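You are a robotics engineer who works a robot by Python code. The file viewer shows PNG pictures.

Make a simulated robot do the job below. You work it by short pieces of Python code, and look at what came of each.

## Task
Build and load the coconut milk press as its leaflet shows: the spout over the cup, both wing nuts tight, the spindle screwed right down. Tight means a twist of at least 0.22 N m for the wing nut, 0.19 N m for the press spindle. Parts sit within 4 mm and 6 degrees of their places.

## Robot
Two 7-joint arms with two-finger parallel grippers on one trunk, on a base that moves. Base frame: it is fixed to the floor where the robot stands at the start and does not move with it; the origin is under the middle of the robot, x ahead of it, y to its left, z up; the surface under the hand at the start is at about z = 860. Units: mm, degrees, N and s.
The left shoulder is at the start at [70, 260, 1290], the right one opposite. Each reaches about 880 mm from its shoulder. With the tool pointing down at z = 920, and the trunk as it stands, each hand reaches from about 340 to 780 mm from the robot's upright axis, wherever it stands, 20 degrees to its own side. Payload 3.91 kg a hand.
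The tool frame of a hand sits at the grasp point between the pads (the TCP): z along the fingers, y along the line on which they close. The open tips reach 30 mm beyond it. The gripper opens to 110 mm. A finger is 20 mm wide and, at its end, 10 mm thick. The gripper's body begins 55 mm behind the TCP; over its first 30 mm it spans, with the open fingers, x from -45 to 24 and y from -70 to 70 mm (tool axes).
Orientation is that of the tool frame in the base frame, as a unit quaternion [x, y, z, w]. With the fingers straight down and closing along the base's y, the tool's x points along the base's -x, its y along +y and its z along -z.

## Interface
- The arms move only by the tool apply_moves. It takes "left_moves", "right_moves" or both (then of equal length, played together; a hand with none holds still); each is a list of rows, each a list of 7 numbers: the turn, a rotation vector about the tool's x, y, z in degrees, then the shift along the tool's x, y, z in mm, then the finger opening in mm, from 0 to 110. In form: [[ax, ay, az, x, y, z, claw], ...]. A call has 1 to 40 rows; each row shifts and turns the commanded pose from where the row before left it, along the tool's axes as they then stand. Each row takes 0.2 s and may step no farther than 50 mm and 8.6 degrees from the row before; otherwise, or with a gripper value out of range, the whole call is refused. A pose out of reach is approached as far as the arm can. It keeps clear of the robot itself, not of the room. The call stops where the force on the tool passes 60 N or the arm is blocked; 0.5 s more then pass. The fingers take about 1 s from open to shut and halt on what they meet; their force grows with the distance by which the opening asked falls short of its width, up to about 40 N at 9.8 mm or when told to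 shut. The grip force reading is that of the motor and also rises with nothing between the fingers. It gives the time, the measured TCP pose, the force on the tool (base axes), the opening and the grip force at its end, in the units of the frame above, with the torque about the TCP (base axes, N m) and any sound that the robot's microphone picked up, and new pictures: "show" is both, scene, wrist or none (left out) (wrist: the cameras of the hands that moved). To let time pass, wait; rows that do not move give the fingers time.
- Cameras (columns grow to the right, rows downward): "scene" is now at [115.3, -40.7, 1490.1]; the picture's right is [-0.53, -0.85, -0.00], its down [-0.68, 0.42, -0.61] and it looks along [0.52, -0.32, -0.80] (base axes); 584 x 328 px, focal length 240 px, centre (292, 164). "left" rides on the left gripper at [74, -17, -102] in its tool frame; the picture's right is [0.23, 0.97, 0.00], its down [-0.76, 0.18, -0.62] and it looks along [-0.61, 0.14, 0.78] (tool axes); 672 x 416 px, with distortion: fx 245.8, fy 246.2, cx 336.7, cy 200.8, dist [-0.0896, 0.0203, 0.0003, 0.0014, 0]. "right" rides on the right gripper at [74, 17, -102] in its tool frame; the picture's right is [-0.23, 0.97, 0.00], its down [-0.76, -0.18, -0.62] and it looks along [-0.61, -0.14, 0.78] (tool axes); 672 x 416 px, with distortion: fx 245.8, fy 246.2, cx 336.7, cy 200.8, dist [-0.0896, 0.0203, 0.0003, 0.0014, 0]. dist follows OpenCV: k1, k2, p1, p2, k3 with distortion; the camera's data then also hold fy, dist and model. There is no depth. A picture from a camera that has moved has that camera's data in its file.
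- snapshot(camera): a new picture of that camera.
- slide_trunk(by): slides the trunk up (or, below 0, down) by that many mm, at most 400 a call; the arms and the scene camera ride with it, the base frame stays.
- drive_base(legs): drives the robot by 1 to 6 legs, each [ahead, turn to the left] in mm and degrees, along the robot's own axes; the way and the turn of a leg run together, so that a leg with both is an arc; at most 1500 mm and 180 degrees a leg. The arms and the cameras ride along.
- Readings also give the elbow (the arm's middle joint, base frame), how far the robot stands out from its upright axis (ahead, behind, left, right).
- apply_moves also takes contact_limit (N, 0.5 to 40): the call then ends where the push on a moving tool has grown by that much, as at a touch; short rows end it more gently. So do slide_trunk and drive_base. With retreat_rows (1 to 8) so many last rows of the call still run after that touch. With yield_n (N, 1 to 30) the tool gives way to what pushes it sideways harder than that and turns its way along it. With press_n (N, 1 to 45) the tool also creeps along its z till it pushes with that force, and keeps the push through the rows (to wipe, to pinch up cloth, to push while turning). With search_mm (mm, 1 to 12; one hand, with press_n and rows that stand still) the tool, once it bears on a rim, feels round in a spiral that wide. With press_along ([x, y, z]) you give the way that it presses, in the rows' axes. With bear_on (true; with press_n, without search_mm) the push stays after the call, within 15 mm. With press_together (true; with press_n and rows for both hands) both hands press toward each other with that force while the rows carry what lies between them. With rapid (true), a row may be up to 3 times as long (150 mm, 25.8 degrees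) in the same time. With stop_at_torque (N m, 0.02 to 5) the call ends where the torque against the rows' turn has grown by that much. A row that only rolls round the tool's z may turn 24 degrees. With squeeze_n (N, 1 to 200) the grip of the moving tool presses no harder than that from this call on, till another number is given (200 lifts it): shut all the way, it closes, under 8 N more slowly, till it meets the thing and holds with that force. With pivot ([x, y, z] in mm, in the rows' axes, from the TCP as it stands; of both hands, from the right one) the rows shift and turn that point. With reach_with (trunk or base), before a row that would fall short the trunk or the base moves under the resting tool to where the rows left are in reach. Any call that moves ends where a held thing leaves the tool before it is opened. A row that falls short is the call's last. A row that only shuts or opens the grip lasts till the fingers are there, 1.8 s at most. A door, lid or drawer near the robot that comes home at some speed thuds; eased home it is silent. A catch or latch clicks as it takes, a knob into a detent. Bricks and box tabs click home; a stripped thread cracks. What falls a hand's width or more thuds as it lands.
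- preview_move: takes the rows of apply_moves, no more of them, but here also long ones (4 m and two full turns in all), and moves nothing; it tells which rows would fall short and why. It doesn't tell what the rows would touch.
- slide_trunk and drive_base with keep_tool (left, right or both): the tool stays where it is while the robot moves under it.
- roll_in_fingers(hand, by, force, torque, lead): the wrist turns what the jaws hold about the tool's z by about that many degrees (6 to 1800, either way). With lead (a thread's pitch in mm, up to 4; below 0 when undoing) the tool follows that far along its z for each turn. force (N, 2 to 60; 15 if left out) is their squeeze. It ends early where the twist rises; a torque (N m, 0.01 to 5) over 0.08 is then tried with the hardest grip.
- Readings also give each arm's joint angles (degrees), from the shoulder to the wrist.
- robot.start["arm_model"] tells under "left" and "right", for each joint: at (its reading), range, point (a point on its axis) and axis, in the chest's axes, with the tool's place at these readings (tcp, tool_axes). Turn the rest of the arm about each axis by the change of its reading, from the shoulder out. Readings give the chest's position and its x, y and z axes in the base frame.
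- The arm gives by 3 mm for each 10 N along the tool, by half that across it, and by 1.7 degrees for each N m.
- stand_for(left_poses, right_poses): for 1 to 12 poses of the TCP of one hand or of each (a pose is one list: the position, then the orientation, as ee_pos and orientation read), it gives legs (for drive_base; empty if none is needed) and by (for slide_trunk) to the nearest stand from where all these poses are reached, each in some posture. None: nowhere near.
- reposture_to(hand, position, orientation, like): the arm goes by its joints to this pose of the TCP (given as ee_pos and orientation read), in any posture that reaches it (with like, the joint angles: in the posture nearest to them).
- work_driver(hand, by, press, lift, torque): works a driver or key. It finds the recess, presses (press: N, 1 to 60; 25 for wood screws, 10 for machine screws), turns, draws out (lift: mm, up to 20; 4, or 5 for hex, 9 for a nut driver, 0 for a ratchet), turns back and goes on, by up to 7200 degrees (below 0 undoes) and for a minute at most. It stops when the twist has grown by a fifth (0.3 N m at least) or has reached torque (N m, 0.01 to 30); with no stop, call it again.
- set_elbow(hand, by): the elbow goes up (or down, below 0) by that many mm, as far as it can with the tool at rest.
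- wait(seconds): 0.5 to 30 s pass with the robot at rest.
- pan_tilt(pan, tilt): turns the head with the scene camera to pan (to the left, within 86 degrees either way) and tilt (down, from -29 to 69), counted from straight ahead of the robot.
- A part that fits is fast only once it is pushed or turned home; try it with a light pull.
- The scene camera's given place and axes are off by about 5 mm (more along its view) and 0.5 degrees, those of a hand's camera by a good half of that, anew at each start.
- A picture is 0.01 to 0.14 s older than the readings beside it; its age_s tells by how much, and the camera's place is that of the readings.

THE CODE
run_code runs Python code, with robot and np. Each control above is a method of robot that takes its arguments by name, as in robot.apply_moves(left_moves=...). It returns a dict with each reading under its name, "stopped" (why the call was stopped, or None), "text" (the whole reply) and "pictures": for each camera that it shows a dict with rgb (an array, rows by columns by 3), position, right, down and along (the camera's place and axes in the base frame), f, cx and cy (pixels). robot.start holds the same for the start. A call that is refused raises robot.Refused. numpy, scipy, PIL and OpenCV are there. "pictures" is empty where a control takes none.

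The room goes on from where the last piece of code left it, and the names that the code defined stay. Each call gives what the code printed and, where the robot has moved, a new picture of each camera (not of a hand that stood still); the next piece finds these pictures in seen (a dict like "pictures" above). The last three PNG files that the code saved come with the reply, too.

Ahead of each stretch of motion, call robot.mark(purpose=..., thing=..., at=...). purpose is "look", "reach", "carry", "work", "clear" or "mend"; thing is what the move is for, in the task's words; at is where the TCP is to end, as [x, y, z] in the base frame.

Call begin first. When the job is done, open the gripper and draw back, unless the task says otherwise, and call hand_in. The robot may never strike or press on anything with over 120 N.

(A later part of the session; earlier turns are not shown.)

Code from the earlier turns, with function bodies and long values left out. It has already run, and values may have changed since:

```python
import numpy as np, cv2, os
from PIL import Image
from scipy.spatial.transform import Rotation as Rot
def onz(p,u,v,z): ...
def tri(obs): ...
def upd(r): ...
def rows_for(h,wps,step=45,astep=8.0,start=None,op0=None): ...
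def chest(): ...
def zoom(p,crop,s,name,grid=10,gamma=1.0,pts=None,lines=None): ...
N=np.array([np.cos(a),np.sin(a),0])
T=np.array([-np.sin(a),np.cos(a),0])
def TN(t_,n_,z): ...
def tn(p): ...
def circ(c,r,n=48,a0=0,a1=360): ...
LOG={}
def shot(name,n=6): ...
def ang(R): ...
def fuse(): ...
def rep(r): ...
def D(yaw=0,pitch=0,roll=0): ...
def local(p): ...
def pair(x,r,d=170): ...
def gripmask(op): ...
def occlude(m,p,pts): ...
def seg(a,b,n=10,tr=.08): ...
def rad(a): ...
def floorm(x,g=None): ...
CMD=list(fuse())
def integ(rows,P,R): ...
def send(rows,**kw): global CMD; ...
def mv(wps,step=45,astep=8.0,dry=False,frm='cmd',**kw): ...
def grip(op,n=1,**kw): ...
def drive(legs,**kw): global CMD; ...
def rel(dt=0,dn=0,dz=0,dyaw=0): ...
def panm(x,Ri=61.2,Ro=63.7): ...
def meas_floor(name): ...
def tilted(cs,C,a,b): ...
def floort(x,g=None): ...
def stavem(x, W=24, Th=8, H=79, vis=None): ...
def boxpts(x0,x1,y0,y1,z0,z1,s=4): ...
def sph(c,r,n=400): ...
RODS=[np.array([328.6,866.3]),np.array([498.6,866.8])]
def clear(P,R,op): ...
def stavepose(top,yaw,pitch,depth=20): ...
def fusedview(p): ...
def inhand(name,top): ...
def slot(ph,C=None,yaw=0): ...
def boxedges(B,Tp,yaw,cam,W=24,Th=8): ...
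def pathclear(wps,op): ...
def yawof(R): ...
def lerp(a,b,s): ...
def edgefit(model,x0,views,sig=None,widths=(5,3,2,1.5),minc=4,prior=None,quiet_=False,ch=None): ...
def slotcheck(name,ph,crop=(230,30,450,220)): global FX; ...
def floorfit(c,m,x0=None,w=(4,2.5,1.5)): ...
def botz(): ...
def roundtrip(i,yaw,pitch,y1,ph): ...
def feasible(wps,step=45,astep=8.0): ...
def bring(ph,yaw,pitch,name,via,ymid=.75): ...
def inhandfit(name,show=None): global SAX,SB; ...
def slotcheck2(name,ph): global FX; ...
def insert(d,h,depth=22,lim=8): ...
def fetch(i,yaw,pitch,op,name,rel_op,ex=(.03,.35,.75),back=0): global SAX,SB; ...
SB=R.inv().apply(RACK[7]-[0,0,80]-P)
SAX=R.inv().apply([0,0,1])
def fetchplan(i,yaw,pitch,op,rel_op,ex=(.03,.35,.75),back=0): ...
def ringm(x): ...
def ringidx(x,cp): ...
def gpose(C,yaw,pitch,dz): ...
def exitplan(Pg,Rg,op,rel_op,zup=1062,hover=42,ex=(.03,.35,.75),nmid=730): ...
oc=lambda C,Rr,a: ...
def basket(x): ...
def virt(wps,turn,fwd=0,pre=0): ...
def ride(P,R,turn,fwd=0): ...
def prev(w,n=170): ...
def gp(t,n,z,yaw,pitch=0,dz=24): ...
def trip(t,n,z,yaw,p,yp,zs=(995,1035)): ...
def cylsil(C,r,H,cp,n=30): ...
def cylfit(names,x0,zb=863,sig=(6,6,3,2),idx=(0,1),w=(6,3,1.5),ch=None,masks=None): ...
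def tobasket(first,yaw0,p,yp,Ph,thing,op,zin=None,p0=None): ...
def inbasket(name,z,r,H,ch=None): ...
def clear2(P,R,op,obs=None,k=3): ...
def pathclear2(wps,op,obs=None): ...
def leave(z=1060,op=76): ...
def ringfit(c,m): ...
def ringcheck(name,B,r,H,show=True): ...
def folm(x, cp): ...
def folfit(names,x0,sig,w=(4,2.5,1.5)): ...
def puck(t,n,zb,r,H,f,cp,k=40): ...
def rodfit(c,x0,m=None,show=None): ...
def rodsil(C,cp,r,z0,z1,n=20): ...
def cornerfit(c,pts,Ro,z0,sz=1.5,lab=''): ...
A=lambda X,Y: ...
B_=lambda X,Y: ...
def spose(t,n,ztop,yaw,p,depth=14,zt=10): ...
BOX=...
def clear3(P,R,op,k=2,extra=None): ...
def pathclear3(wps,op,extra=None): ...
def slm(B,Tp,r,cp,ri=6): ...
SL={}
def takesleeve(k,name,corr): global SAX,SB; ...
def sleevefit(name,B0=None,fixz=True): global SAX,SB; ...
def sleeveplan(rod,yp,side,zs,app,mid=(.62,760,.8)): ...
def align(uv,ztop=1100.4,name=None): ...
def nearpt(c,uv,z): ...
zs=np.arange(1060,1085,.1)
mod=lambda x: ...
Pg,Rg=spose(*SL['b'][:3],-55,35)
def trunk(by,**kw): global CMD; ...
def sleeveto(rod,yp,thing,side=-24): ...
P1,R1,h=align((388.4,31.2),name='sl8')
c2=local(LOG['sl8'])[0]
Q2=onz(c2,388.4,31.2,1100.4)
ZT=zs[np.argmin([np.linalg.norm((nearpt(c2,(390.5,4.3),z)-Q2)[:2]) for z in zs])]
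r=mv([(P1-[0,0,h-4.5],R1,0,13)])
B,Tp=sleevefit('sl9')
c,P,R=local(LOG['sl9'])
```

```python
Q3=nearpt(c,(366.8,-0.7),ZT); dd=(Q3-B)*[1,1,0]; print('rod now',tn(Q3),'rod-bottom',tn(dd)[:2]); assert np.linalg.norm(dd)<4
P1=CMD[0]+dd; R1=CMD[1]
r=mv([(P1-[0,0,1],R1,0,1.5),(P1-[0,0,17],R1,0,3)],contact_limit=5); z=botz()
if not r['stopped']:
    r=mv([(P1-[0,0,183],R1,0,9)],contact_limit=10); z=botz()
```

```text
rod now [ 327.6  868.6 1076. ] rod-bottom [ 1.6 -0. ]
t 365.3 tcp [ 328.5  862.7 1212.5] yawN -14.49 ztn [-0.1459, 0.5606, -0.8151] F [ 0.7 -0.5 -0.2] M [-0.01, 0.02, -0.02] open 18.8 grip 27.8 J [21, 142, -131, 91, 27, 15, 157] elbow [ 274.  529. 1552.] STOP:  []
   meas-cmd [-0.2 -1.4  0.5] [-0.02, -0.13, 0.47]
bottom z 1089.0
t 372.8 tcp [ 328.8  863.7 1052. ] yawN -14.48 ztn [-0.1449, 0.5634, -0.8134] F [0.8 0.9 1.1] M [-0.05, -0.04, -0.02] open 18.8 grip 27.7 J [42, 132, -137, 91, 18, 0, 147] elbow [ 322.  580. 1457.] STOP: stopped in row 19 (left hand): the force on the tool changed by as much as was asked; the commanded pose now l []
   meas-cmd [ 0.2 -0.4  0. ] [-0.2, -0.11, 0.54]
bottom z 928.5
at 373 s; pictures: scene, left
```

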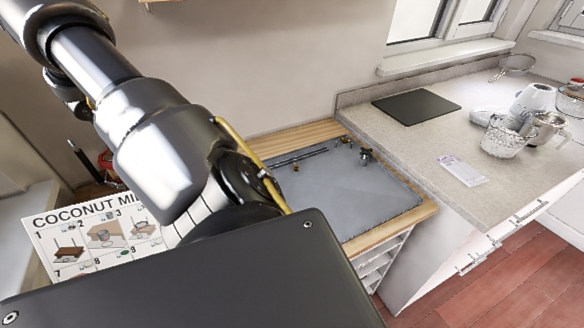

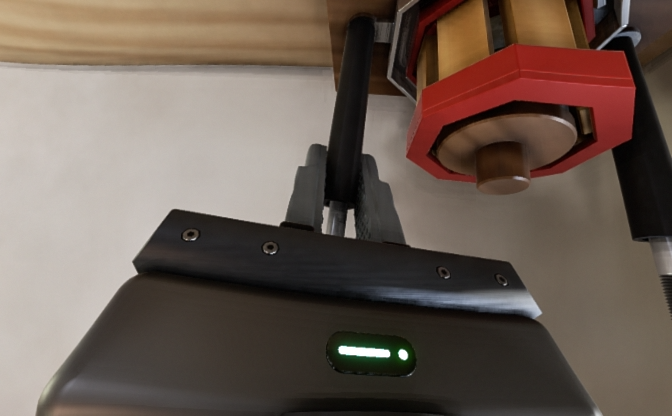

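```python
shot('sl10')
def barm(x,cp=None):  # t,n,ztop,yaw(of its axis from +N),W,L,H,rh,rn,hn,ri
    C=TN(*x[:3]); e,f=rad(x[3]); W,L_,H,rh,rn,hn,ri=x[4:11]
    o=[seg(C+s*f*W/2-e*L_/2,C+s*f*W/2+e*L_/2,40,.02) for s in(-1,1)]+[seg(C+s*e*L_/2-f*W/2,C+s*e*L_/2+f*W/2,8) for s in(-1,1)]
    o+=[circ(C+s*e*85,rh,20) for s in(-1,1)]+[circ(C+[0,0,hn],rn,28),circ(C+[0,0,hn],ri,16)]
    o+=[l-[0,0,H] for l in o[:4]]; return o
def baridx(x,cp):
    C=TN(*x[:3]); e,f=rad(x[3]); return list(range(8))+[8+k for k,(v,dist) in enumerate(((-f,x[4]/2),(f,x[4]/2),(-e,x[5]/2),(e,x[5]/2))) if (cp-C)@v>dist+15]
x0=[33.3,578.9,881,.2,32,208,18,6,14,8.6,7]; names=['k0','w1a','w1b','fo1']; cs=[local(LOG[n])[0] for n in names]
BR=edgefit(barm,x0,[(c_,gripmask(LOG[n]['open']),baridx(x0,c_['position'])) for c_,n in zip(cs,names)],sig=[3,3,2,2,2,4,3,1,2,2,1],widths=(4,2.5,1.5))
a=zoom(cs[1],(430,30,672,200),4,'a.png',grid=20,lines=[barm(BR)[i] for i in baridx(x0,cs[1]['position'])]); zoom(cs[0],(10,0,250,170),4,'b.png',grid=20,lines=[barm(BR)[i] for i in baridx(x0,cs[0]['position'])])
print('leaflet foot',tn(onz(cs[0],152,46,860)),tn(onz(cs[1],645,10,860)))
```

```text
edgefit [32.76, 579.03, 879.93, 0.04, 32.7, 210.99, 13.23, 5.6, 12.99, 8.47, 7.52] sd [0.04, 0.09, 0.11, 0.04, 0.1, 0.28, 0.31, 0.08, 0.07, 0.13, 0.09] n 489 med 0.28 in 0.90
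leaflet foot [100.3 571.5 860. ] [ 98.3 570.4 860. ]
at 373 s; pictures: a.png, b.png
```

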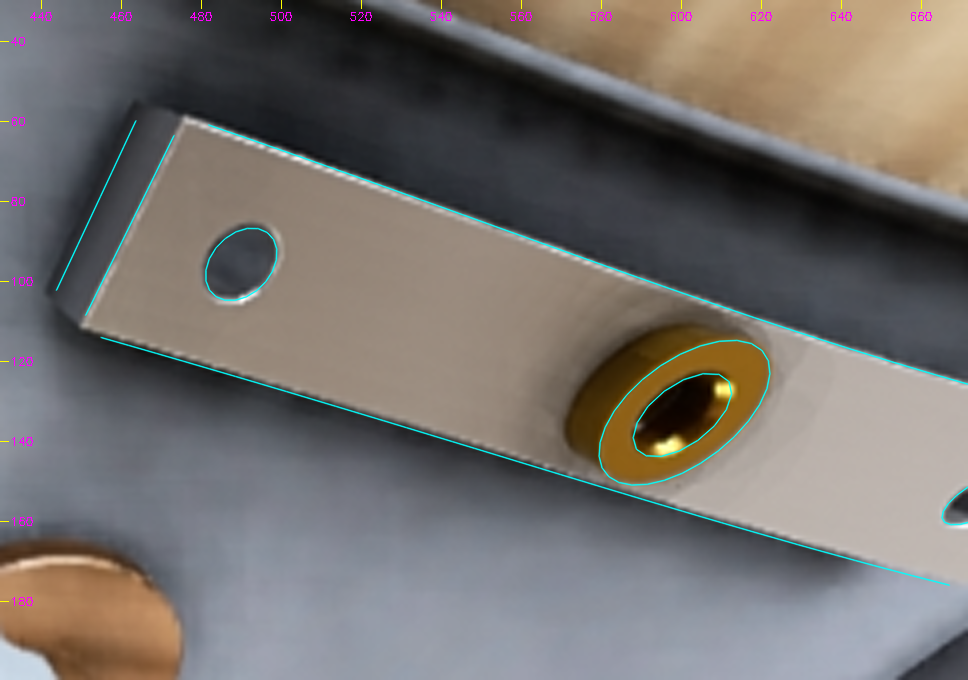

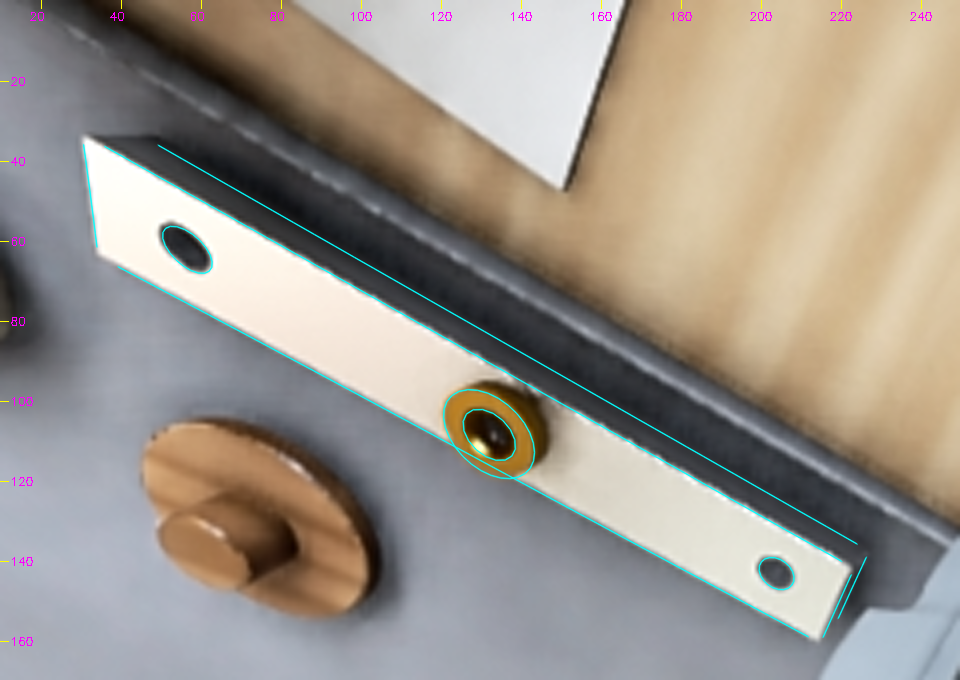

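```python
print('tray rim',[tn(onz(cs[0],u,v,z)) for u,v in((100,40),(180,87)) for z in(864,872)])
BOX['leaf']=((100,526),(470,572),(800,1126))
def barpts(R,P,C,e):  # load points in the tool frame
    return np.array([R.inv().apply(C+e*s+np.cross([0,0,1],e)*w_+[0,0,z]-P) for s in np.linspace(-105,105,15) for w_ in(-16,16) for z in(-16,0)])
P,R=CMD
for p in(10,15,20):
    Pg,Rg=gp(32.8,579,873,-180,p,23); Ps,Rs=gp(413.5,866.6,1068,-90,p,23); load=barpts(Rg,Pg,TN(32.8,579,880),N)
    w=[(P+TN(8,-48,24),R,38,18),(TN(250,770,1070),D(-40,25),40),(TN(120,740,1020),D(-110,15),44),(TN(30,660,965),D(-170,p),46),(Pg+[0,0,30],Rg,46,30)]
    w2=[(Pg,Rg,46),(Pg+[0,0,35],Rg,0),(TN(35,720,975),D(-175,p),0),(TN(160,770,1030),D(-130,p),0),(TN(300,775,1090),D(-95,p),0),(Ps+TN(-10,-85,62),Rs,0),(Ps+[0,0,55],Rs,0),(Ps,Rs,0)]
    print(p,clear3(Pg,Rg,46),feasible(w)[1][:100],'|',prev(w+w2,150)); pathclear3(w,46)
```

```text
tray rim [array([ 75.4, 522.5, 864. ]), array([ 79.7, 527.9, 872. ]), array([ 76.1, 612.8, 864. ]), array([ 80.5, 615.8, 872. ])]
10 [(6, 'body/leaf'), (16, 'wrist/leaf')] every row is in reach | ok
room clearance (6, 'body/leaf', [33.0, 583.0, 926.0])
15 [(9, 'body/leaf'), (27, 'wrist/leaf')] every row is in reach | ok
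room clearance (9, 'body/leaf', [33.0, 585.0, 925.0])
20 [(14, 'body/leaf'), (29, 'fing/leaf')] every row is in reach | ok
room clearance (14, 'body/leaf', [33.0, 587.0, 925.0])
at 373 s; pictures: scene
```

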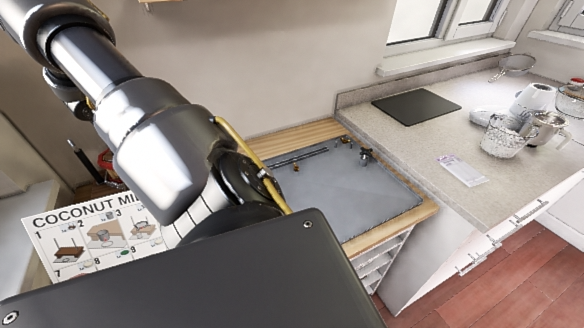

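```python
p=15; Pg,Rg=gp(32.8,579,873,-180,p,23)
robot.mark(purpose='clear',thing='second sleeve',at=(CMD[0]+TN(8,-48,24)).tolist()); grip(38)
P,R=CMD
w=[(P+TN(10,-48,24),R,38,18),(TN(250,775,1072),D(-40,25),40),(TN(120,745,1020),D(-110,15),44),(TN(26,670,965),D(-172,p),46),(Pg+TN(0,6,30),Rg,46,30)]
robot.mark(purpose='reach',thing='crossbar',at=Pg.tolist())
assert pathclear(w,38)>8 and pathclear3(w,46)>8 and prev(w+[(Pg,Rg,46)])=='ok'
r=mv(w); shot('br0'); c,P,R=local(LOG['br0'])
x=edgefit(barm,BR,[(c,gripmask(46),baridx(BR,c['position']))],sig=[3,3,1,2,.5,2,2,.3,.3,.5,.5],widths=(4,2.5,1.5)); print(tn(P))
zoom(c,(250,0,450,240),4,'a.png',grid=10,lines=[barm(x)[i] for i in baridx(x,c['position'])]);
```

```text
t 373.5 tcp [ 328.3  863.7 1050.9] yawN -14.47 ztn [-0.1442, 0.5635, -0.8134] F [-0.  -0.3  0.5] M [0.03, -0.01, 0.02] open 37.9 grip 0.1 J [42, 132, -137, 91, 18, 0, 147] elbow [ 322.  580. 1457.] STOP:  []
   meas-cmd [-0.3 -0.4 -1.1] [-0.2, -0.08, 0.57]
clearance (12, 'fing/rodR', [334.0, 840.0, 1064.0])
room clearance (13, 'body/leaf', [33.0, 591.0, 925.0])
t 379.6 tcp [ 31.9 590.4 924.8] yawN 180.28 ztn [0.0006, -0.2569, -0.9664] F [0.7 0.3 0.2] M [0.0, -0.07, -0.03] open 45.7 grip 0.0 J [-31, 118, -58, 112, 8, 16, 23] elbow [  44.  603. 1414.] STOP:  []
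   meas-cmd [-0.9 -0.6 -0.5] [-0.11, 0.1, 0.26]
edgefit [33.52, 576.91, 879.92, -0.07, 32.36, 210.99, 13.23, 5.45, 12.99, 8.31, 7.43] sd [0.08, 0.28, 0.35, 0.06, 0.15, 2.0, 2.0, 0.14, 0.13, 0.27, 0.16] n 143 med 0.15 in 1.00
[ 31.9 590.4 924.8]
at 380 s; pictures: scene, left, a.png
```

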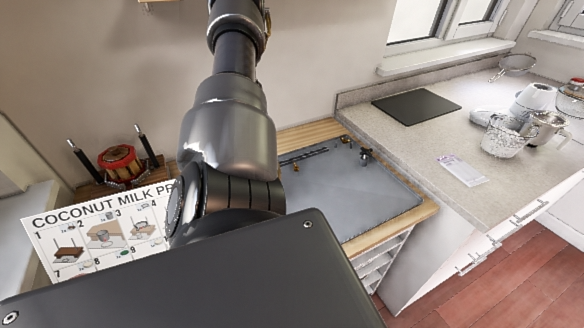

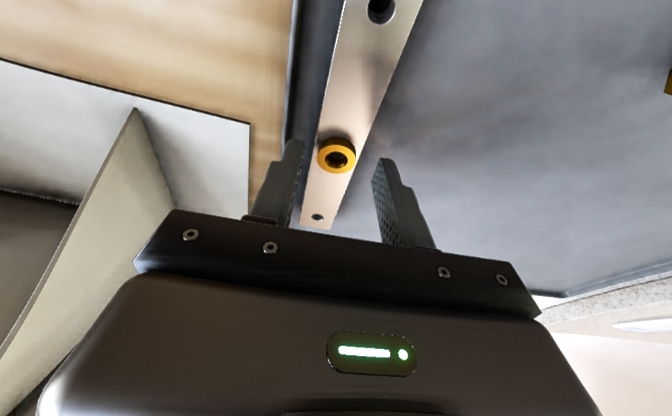

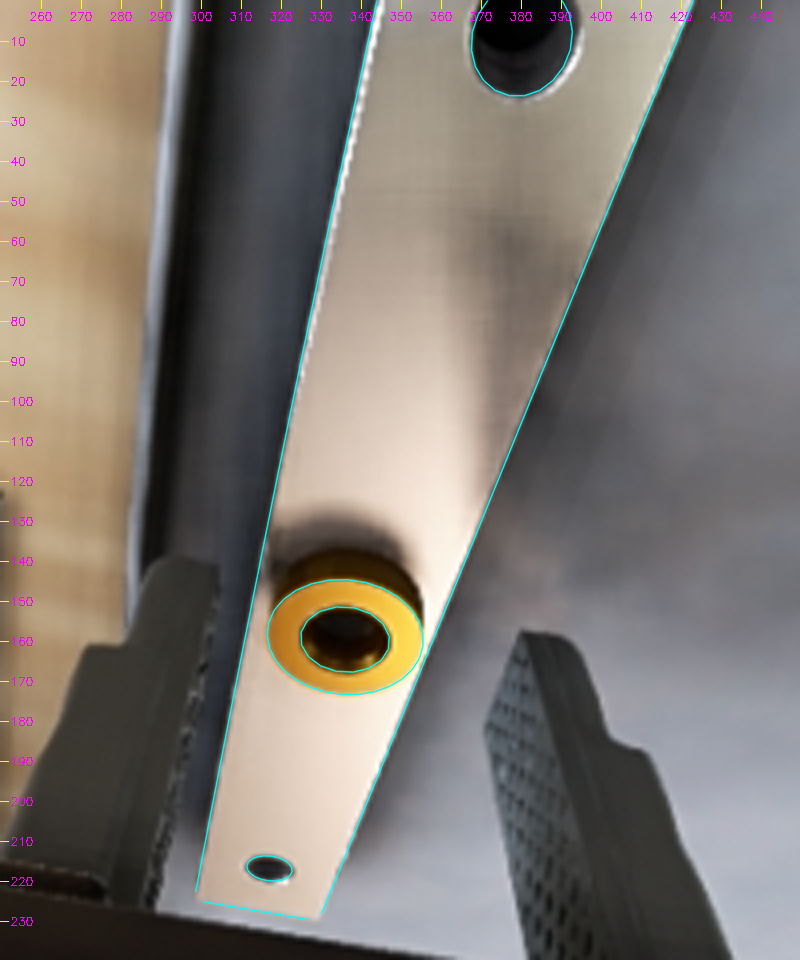

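```python
Pg,Rg=gp(33.5,577,874,-180.2,15,23)
r=mv([(Pg+TN(.7,.4,0),Rg,43,14)],contact_limit=6); assert not r['stopped']
grip(0,squeeze_n=200); shot('br1'); c,P,R=local(LOG['br1'])
def barfit(name,x0,sig=[3,3,1,1.5,.3,1,.1,.2,.2,.4,.3],show='a.png',crop=(250,0,450,250)):
    global BT_,BE_
    c,P,R=local(LOG[name]); m=gripmask(LOG[name]['open'])
    x=edgefit(barm,x0,[(c,m,[0,1,2,3,4,5,6,7])],sig=sig,widths=(3,2,1.5)); BT_=R.inv().apply(TN(*x[:3])-P); BE_=R.inv().apply(rad(x[3])[0]); print('bar top centre in tool',BT_,'axis',np.round(BE_,4).tolist())
    zoom(c,crop,4,show,grid=10,lines=barm(x)[:8]); return x
BR1=barfit('br1',x)
```

```text
t 381.1 tcp [ 33.1 584.7 895.6] yawN 180.30 ztn [0.0006, -0.2586, -0.966] F [ 0.  -0.4  0.7] M [-0.02, -0.01, -0.05] open 42.8 grip 0.1 J [-35, 114, -52, 110, 6, 13, 22] elbow [  47.  611. 1390.] STOP:  []
   meas-cmd [-1.   1.3 -0.6] [-0.01, 0.11, 0.47]
t 381.9 tcp [ 33.4 584.6 896. ] yawN 180.23 ztn [-0.005, -0.26, -0.9656] F [ 0.2 -0.4  0.1] M [0.03, 0.06, 0.01] open 31.9 grip 40.0 J [-35, 114, -53, 110, 6, 13, 22] elbow [  51.  611. 1388.] STOP:  []
   meas-cmd [-0.8  1.2 -0.2] [0.07, -0.22, 0.49]
edgefit [33.02, 577.7, 880.2, -0.0, 32.32, 210.99, 13.23, 5.52, 13.03, 8.36, 7.35] sd [0.13, 0.26, 0.43, 0.1, 0.17, 1.0, 0.1, 0.14, 0.12, 0.32, 0.14] n 78 med 0.15 in 1.00
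bar top centre in tool [-2.5  0.2 17.1] axis [0.9656, 0.0051, -0.26]
at 382 s; pictures: scene, left, a.png
```

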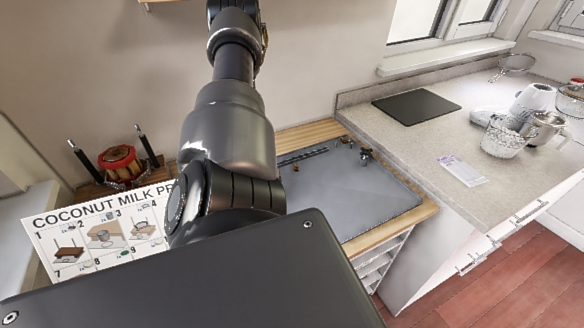

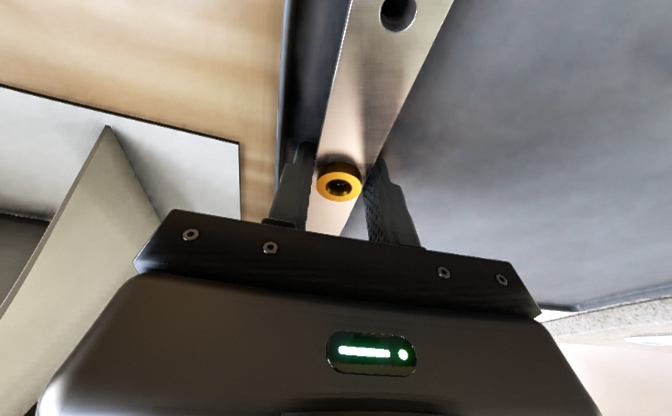

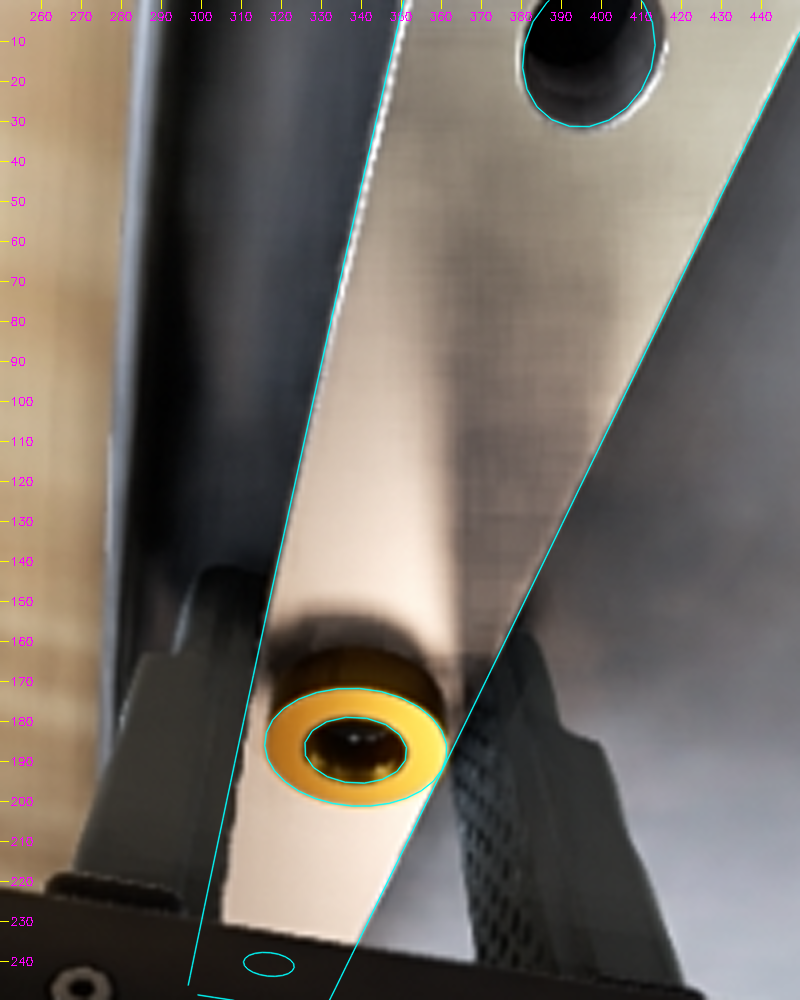

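```python
P,R=CMD; Rs=D(-90.4,15); Ph=TN(413.5,866.6-34,1125)-Rs.apply(BT_); load=barpts(R,P,TN(*BR1[:3]),N)
robot.mark(purpose='carry',thing='crossbar',at=(TN(413.5,866.6,1076)-Rs.apply(BT_)).tolist())
w=[(P+[0,0,35],R,0,16),(TN(30,720,975),D(-176,15),0),(TN(160,765,1030),D(-130,15),0),(TN(300,772,1095),D(-96,15),0),(Ph+TN(-12,-42,0),Rs,0,35),(Ph,Rs,0,20)]
def loadclear(w,load):
    best=(999,)
    for P_,R_ in integ(rows_for('left',w,12,4,start=CMD),*CMD):
        W=R_.apply(load)+P_; q=np.stack([W@T,W@N,W[:,2]],1)
        for nm,(t,n,r_,z) in dict(rR=(*RODS[0],10,1101),rL=(*RODS[1],10,1101),bask=(415,865,66,1040),cup=(414,775,45,950),strut=(200,560,45,1000)).items():
            k=np.hypot(np.maximum(np.hypot(q[:,0]-t,q[:,1]-n)-r_,0),np.maximum(q[:,2]-z,0)).min()
            if k<best[0]: best=(round(k),nm,np.round(tn(P_)).tolist())
    print('load clearance',best); return best[0]
Pq=TN(413.5,866.6,1125)-Rs.apply(BT_)
print(feasible(w),prev(w+[(Pq,Rs,0),(Pq-[0,0,52],Rs,0)]))
assert loadclear(w,load)>8 and pathclear(w,32)>8 and pathclear3(w,32,load)>5 and prev(w+[(Pq,Rs,0),(Pq-[0,0,52],Rs,0)])=='ok'
r=mv(w); shot('br2'); c,P,R=local(LOG['br2'])
e=R.apply(BE_); x0=BR1.copy(); x0[:3]=tn(P+R.apply(BT_)); x0[3]=np.degrees(np.arctan2(e@T,e@N)); print(x0[:4],e[2])
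BR2=barfit('br2',x0,crop=(250,0,600,260))
```

```text
(True, 'every row is in reach') ok
load clearance (11, 'rR', [420.0, 832.0, 1141.0])
clearance (45, 'body/rodR', [289.0, 771.0, 1090.0])
room clearance (7, 'body/leaf', [34.0, 583.0, 908.0])
t 387.9 tcp [ 421.7  829.9 1140.9] yawN -90.24 ztn [-0.2595, -0.0035, -0.9657] F [-0.5  0.6 -3.2] M [-0.02, 0.02, 0.01] open 31.9 grip 39.5 J [50, 137, -145, 56, 21, 68, 80] elbow [ 366.  566. 1439.] STOP:  []
   meas-cmd [ 1.3 -2.5  0. ] [0.13, -0.04, 0.13]
[ 414.8  830.1 1125.    89.4] 0.0005295431785702278
edgefit [415.3, 829.85, 1125.44, 89.27, 32.3, 210.99, 13.23, 5.72, 12.96, 8.4, 7.34] sd [0.18, 0.16, 0.42, 0.1, 0.22, 1.0, 0.1, 0.08, 0.13, 0.32, 0.16] n 65 med 0.15 in 1.00
bar top centre in tool [-2.2  0.  16.5] axis [0.9657, 0.008, -0.2595]
at 388 s; pictures: scene, left, a.png
```

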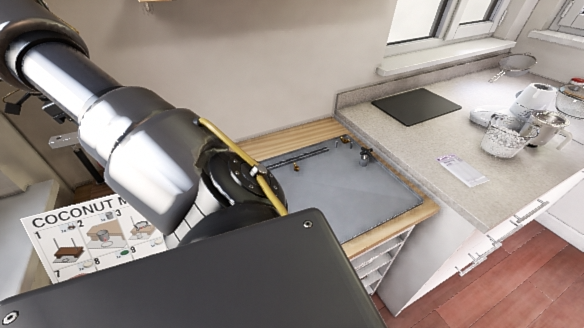

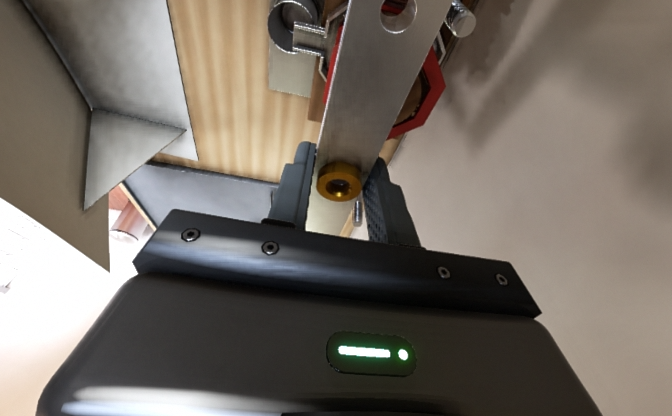

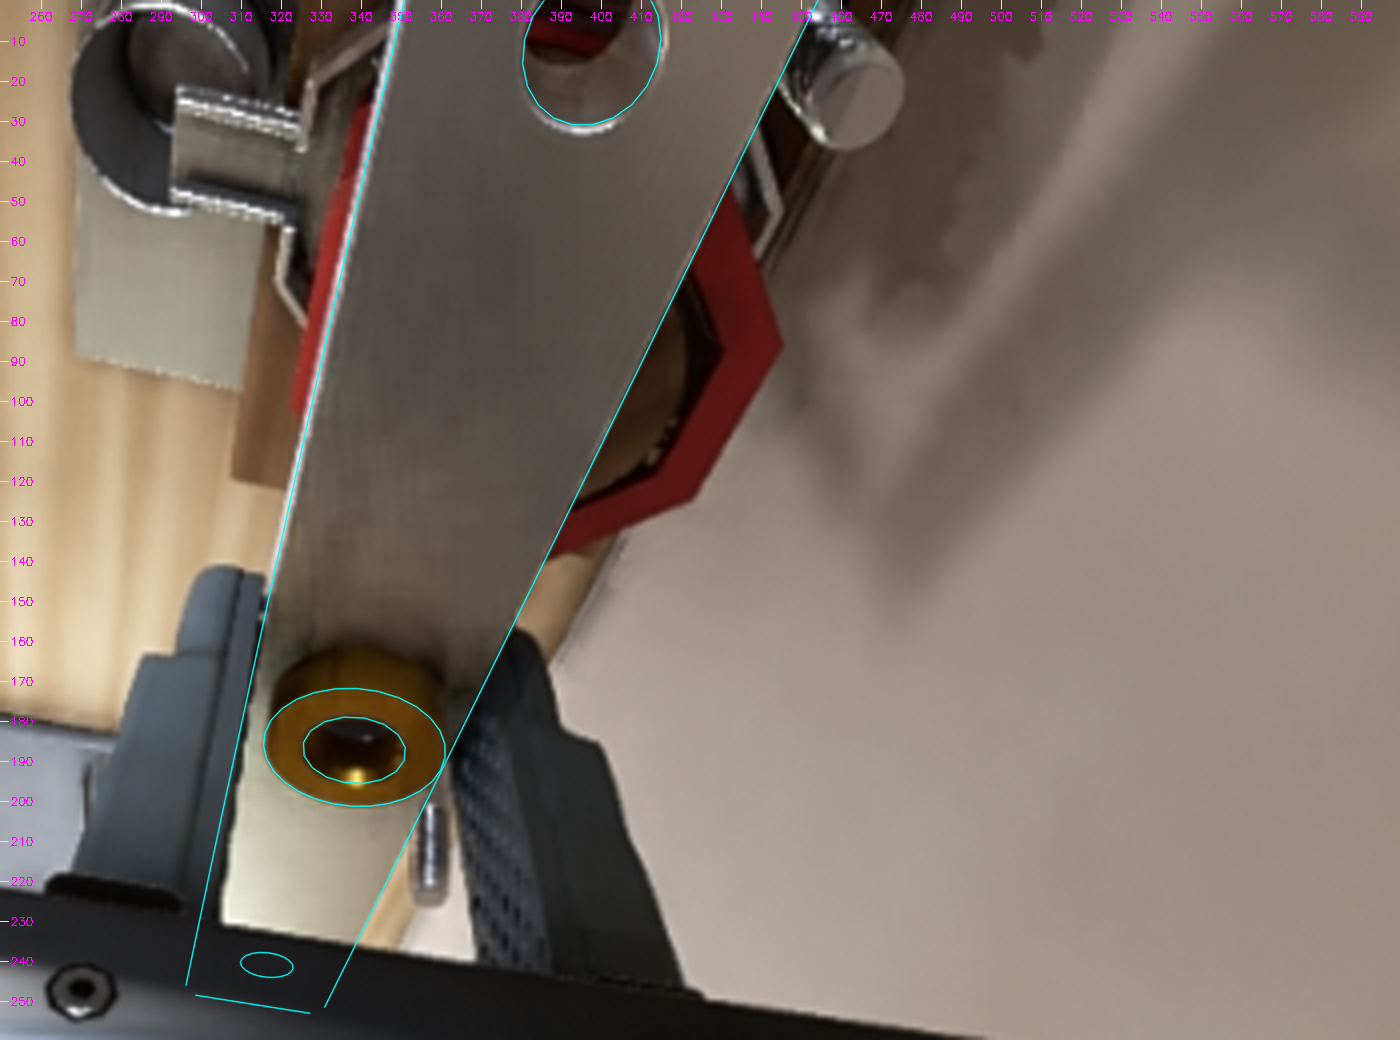

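```python
m=occlude(gripmask(32),c,np.vstack(barm(BR2)[:4]))
m[195:232,350:364]=1
def rodsm(x):
    o=pair(x,4.1); a=np.radians(x[3]); u=T*np.cos(a)-N*np.sin(a); C=TN(*x[:3])
    return [o[1],o[0]]+rodsil(C-u*85,c['position'],5,1080,1098,12)
q=onz(c,463.7,24.5,1100.4); print(tn(q),tn(onz(c,357,223.5,1100.4)))
xr=edgefit(rodsm,[tn(q)[0]-85,tn(q)[1],1100.4,0],[(c,m,None)],sig=[2,2,1,1],widths=(2.5,1.5))
a=zoom(c,(440,0,490,50),12,None,grid=5,lines=rodsm(xr)); b=zoom(c,(335,190,385,240),12,None,grid=5,lines=rodsm(xr)); Image.fromarray(np.hstack([a,b])).save('a.png')
e=rad(BR2[3])[0]; Cb=TN(*BR2[:3]); print('holes',tn(Cb+85*e),tn(Cb-85*e))
```

```text
[ 498.1  865.1 1100.4] [ 329.4  865.3 1100.4]
edgefit [412.73, 865.75, 1100.02, -0.11] sd [0.09, 0.11, 0.19, 0.06] n 119 med 0.19 in 0.86
holes [ 500.3  830.9 1125.4] [ 330.3  828.8 1125.4]
at 388 s; pictures: a.png
```

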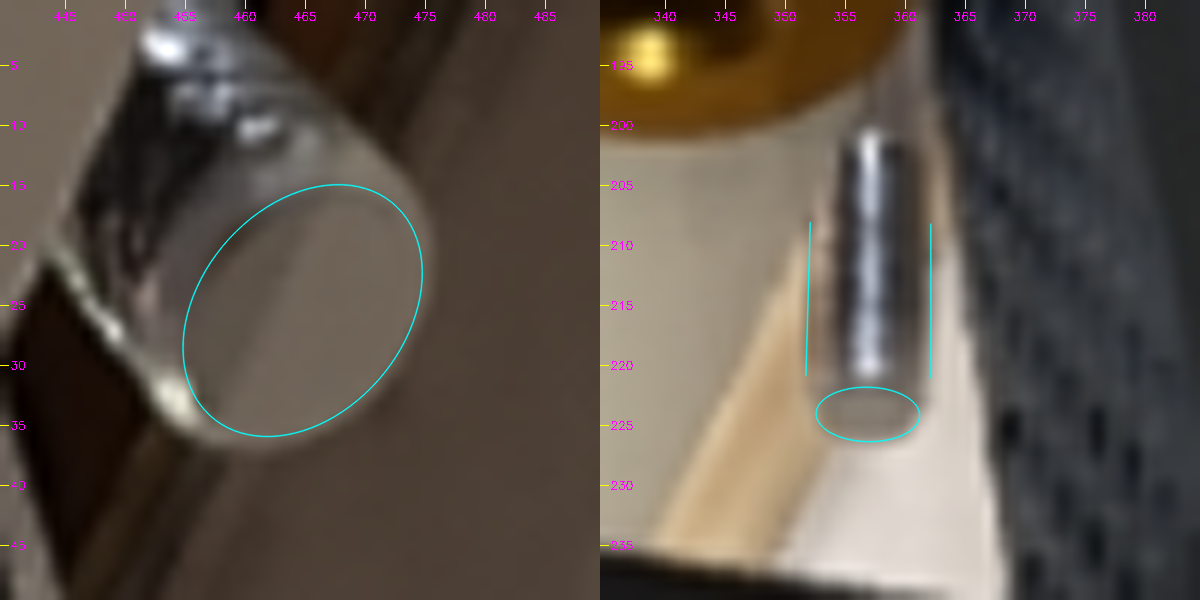

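```python
Z=Rot.from_euler('z',.62,degrees=True); Cc=CMD[0]+CMD[1].apply(BT_); R1=Z*CMD[1]; P1=Cc+TN(-2.6,35.9,-3)-R1.apply(BT_)
r=mv([(P1,R1,0,13)]); shot('br3'); c,P,R=local(LOG['br3'])
e=R.apply(BE_); x0=BR2.copy(); x0[:3]=tn(P+R.apply(BT_)); x0[3]=np.degrees(np.arctan2(e@T,e@N)); BR3=barfit('br3',x0,show='b.png')
e=rad(BR3[3])[0]; Cb=TN(*BR3[:3]); print('holes',tn(Cb+85*e),tn(Cb-85*e))
zoom(c,(365,0,430,45),14,'a.png',grid=5,gamma=.7,lines=[circ(Cb+85*e,5.7),circ(Cb+85*e-[0,0,17],5.7),circ((Cb+85*e)*[1,1,0]+[0,0,1100.2],4.1)]);
```

```text
t 389.0 tcp [ 418.7  866.5 1135.7] yawN -89.47 ztn [-0.2636, 0.0038, -0.9646] F [ 0.6  0.2 -3.1] M [-0.0, 0.04, -0.03] open 31.9 grip 39.7 J [58, 132, -143, 43, 9, 75, 74] elbow [ 363.  584. 1401.] STOP:  []
   meas-cmd [ 0.9 -1.7 -2.2] [-0.08, -0.28, 0.33]
edgefit [412.52, 866.37, 1120.47, 90.17, 32.47, 210.99, 13.23, 5.83, 12.91, 8.45, 7.31] sd [0.19, 0.14, 0.42, 0.1, 0.2, 1.0, 0.1, 0.1, 0.13, 0.32, 0.16] n 71 med 0.17 in 0.97
bar top centre in tool [-1.9 -0.2 16.3] axis [0.9646, 0.0066, -0.2636]
holes [ 497.5  866.1 1120.5] [ 327.5  866.6 1120.5]
at 389 s; pictures: scene, left, b.png, a.png
```

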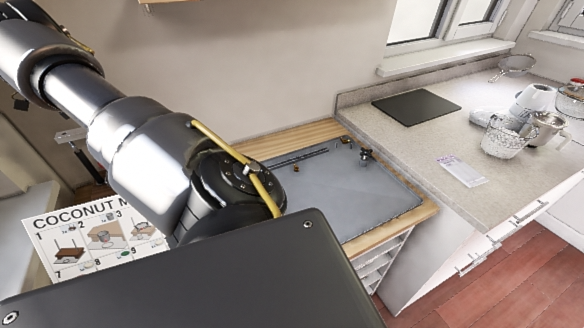

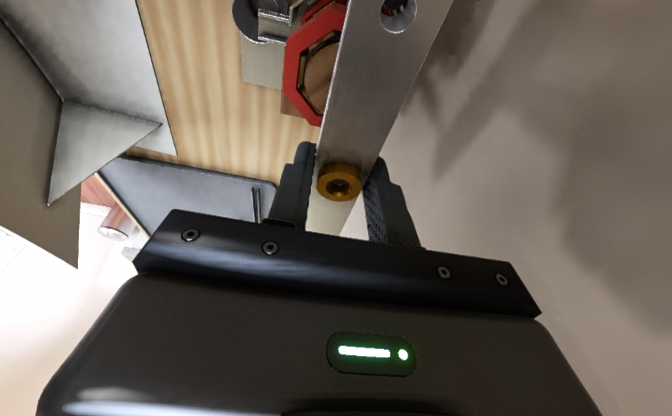

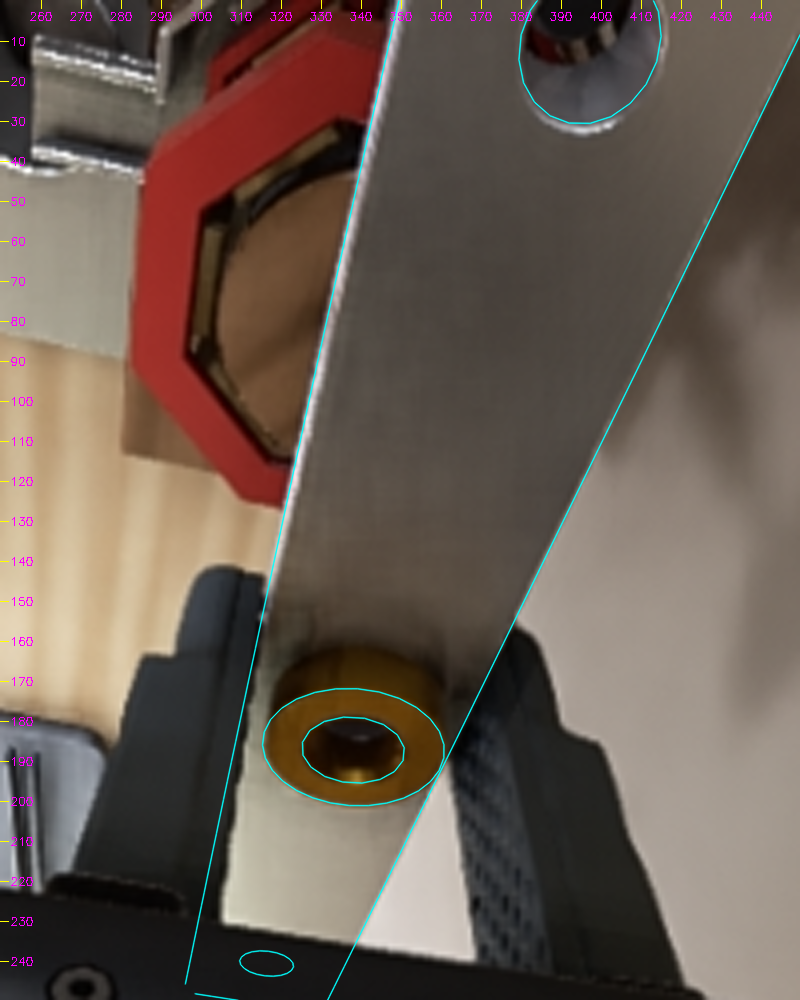

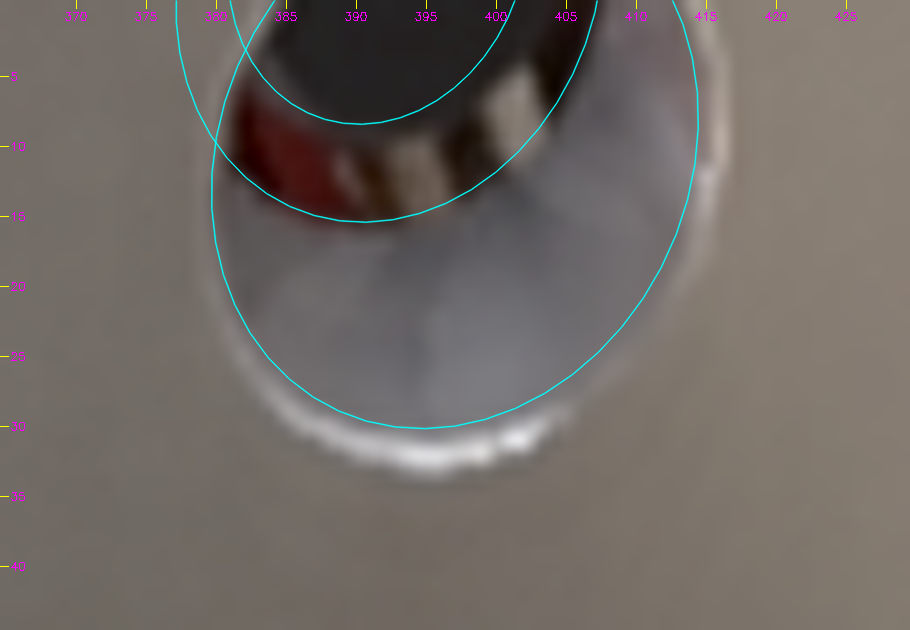

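```python
Z=Rot.from_euler('z',-.2,degrees=True); Hl=CMD[0]+CMD[1].apply(BT_+85*BE_); R1=Z*CMD[1]; P1=Hl-R1.apply(BT_+85*BE_)
r=mv([(P1-[0,0,9],R1,0,2.5),(P1-[0,0,52],R1,0,4)],contact_limit=10); P,R=fuse(); print('bar top',tn(P+R.apply(BT_)))
```

```text
t 392.6 tcp [ 418.6  864.9 1091.8] yawN -89.90 ztn [-0.2645, 0.0017, -0.9644] F [-0.2  0.4 -2.2] M [-0.02, -0.05, 0.02] open 31.9 grip 39.8 J [63, 130, -147, 43, 7, 71, 71] elbow [ 363.  593. 1376.] STOP: stopped in row 15 (left hand): the force on the tool changed by as much as was asked; the commanded pose now l []
   meas-cmd [ 0.8 -3.1 -0. ] [-0.07, -0.34, 0.1]
bar top [ 412.4  864.7 1076.6]
at 393 s; pictures: scene, left
```

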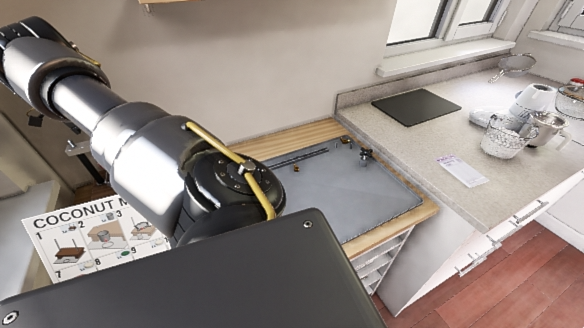

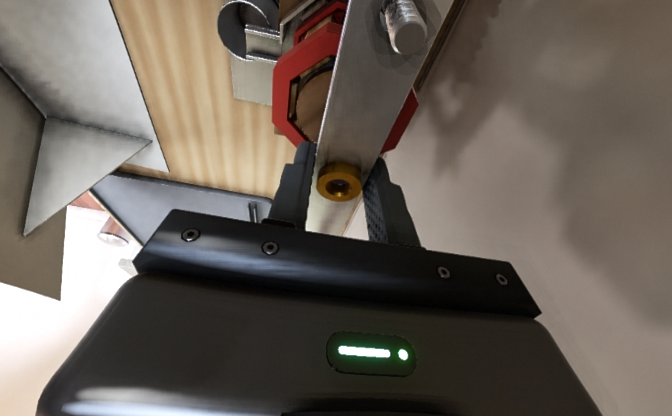

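```python
shot('br4')
ca=local(LOG['rg1'])[0]; cb=local(LOG['rg0'])[0]; cc=local(LOG['sl7'])[0]; cd=local(LOG['fo1'])[0]; ce=local(LOG['sl6'])[0]
zoom(ca,(392,0,502,66),10,'a.png',grid=5,gamma=.7); zoom(cc,(362,55,427,110),14,'b.png',grid=5,gamma=.7); zoom(cd,(468,222,520,264),18,'c.png',grid=5,gamma=.7);
```

```text
at 393 s; pictures: a.png, b.png, c.png
```

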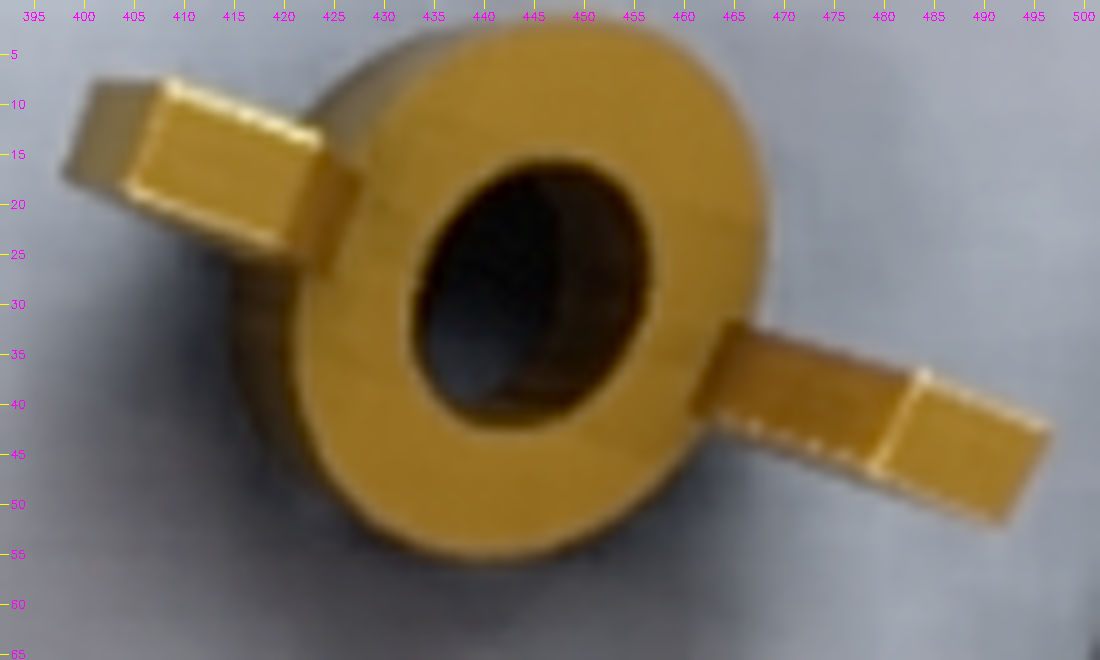

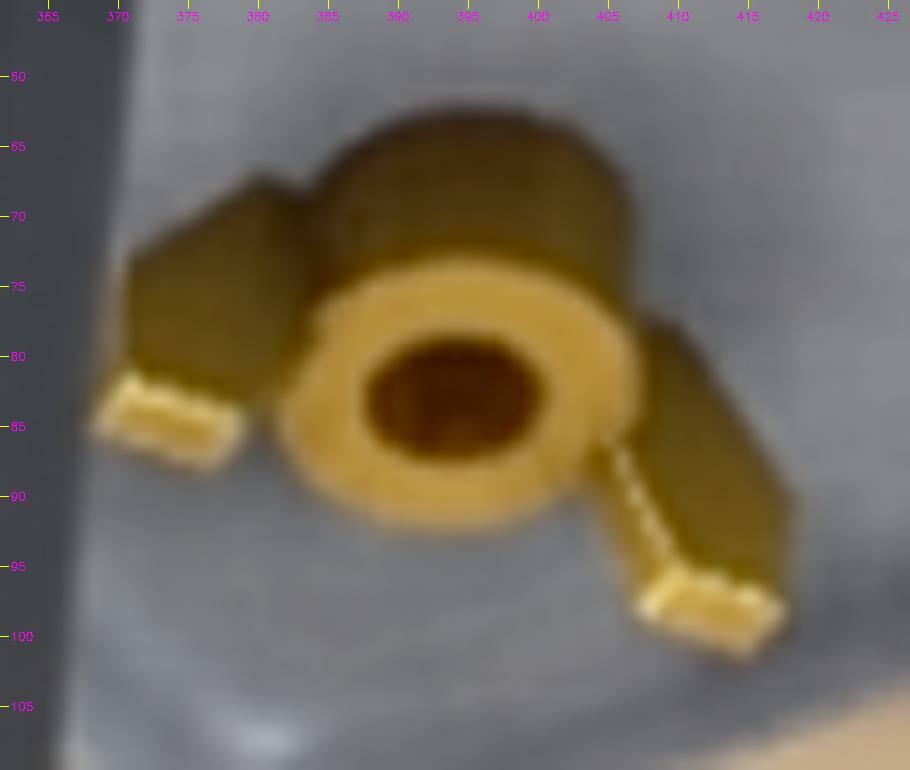

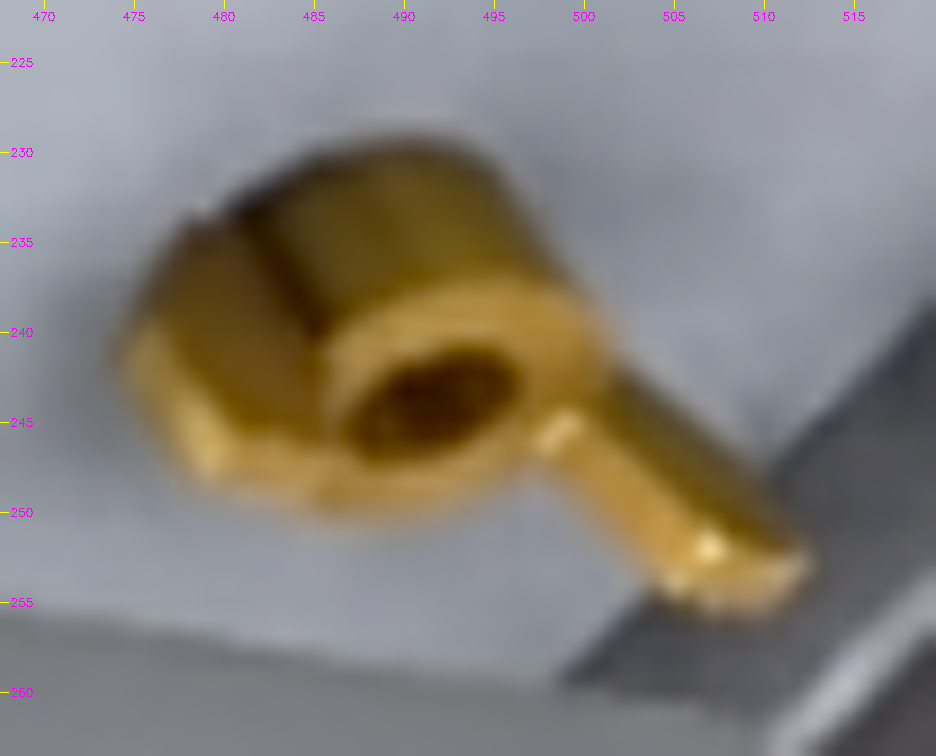

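```python
def nutm(x,cp,g=None):  # t,n,zbottom,heading of wings | rh,Hh,rb,Hw,r_in,r_out,th,Hlow
    rh,Hh,rb,Hw,r1,r2,th,Hl=x[4:12] if g is None else g; C=TN(*x[:3]); e,f=rad(x[3]); U=np.array([0,0,1.])
    o=cylsil(C+U*Hh,rh,Hh,cp,24)+[circ(C+U*Hh,rb,24)]
    for s in(-1,1):
        q=[C+s*e*r1+U*Hw-f*th/2,C+s*e*r2+U*Hw-f*th/2,C+s*e*r2+U*Hw+f*th/2,C+s*e*r1+U*Hw+f*th/2]
        o+=[seg(q[i],q[(i+1)%4],5,.15) for i in range(4)]
    return o
ca_=ca; print(tn(onz(ca,445,29,876)),tn(onz(ca,414,16,887)),tn(onz(ca,488,44.5,887)))
print(tri([(ca,445,29),(cd,491.5,244)]),tri([(ca,488,44.5),(cd,508.5,253.7)])); print(tn(tri([(ca,445,29),(cd,491.5,244)])[0]),tn(tri([(ca,488,44.5),(cd,508.5,253.7)])[0]))
print(tn(onz(cc,394,83,876)),tn(onz(cc,373.7,84.8,887)),tn(onz(cc,412.3,98.3,887)))
```

```text
[-134.4  689.5  876. ] [-133.5  671.6  887. ] [-135.6  705.6  887. ]
(array([ 578.7, -398.4,  875.1]), [array([-0.9,  0.5]), array([ 0.4, -0. ])]) (array([ 593.9, -406.3,  884.4]), [array([-0.9,  0.3]), array([0.4, 0. ])])
[-134.6  689.5  875.1] [-135.7  706.7  884.4]
[-408.1  751.   876. ] [-415.3  734.2  887. ] [-398.3  763.9  887. ]
at 393 s; pictures: none, as the robot has not moved
```

```python
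v1=[ca,cb,cd]; v2=[cc,ce]
mod=lambda x:sum([nutm(np.r_[x[:4],x[8:]],c_['position']) for c_ in v1],[])+sum([nutm(x[4:],c_['position']) for c_ in v2],[])
x=edgefit(mod,[-134.6,689.5,862.5,-3.5,-408,751,862.5,30,11,12.5,5.3,22,13.5,20.5,4.5,0],[(c_,None,list(range(12*k,12*k+12))) for k,c_ in enumerate(v1+v2)],sig=[2,2,.3,3,2,2,.3,5,1,2,1,3,2,2,1,1],widths=(3,2,1.5))
NG=x[8:]; WN=[x[:4],x[4:8]]; L=mod(x)
a=zoom(ca,(392,0,502,66),7,None,grid=5,gamma=.7,lines=L[:12]); b=zoom(cc,(362,50,427,116),7,None,grid=5,gamma=.7,lines=L[36:48]); Image.fromarray(np.hstack([a,b])).save('a.png')
```

```text
edgefit [-134.81, 689.84, 862.68, -3.54, -408.59, 751.55, 862.63, 30.16, 10.38, 12.21, 5.12, 20.74, 13.94, 21.04, 3.9, 0.0] sd [0.04, 0.07, 0.19, 0.22, 0.21, 0.28, 0.29, 0.68, 0.05, 0.2, 0.06, 0.22, 0.09, 0.09, 0.13, 1.0] n 488 med 0.24 in 0.93
at 393 s; pictures: a.png
```

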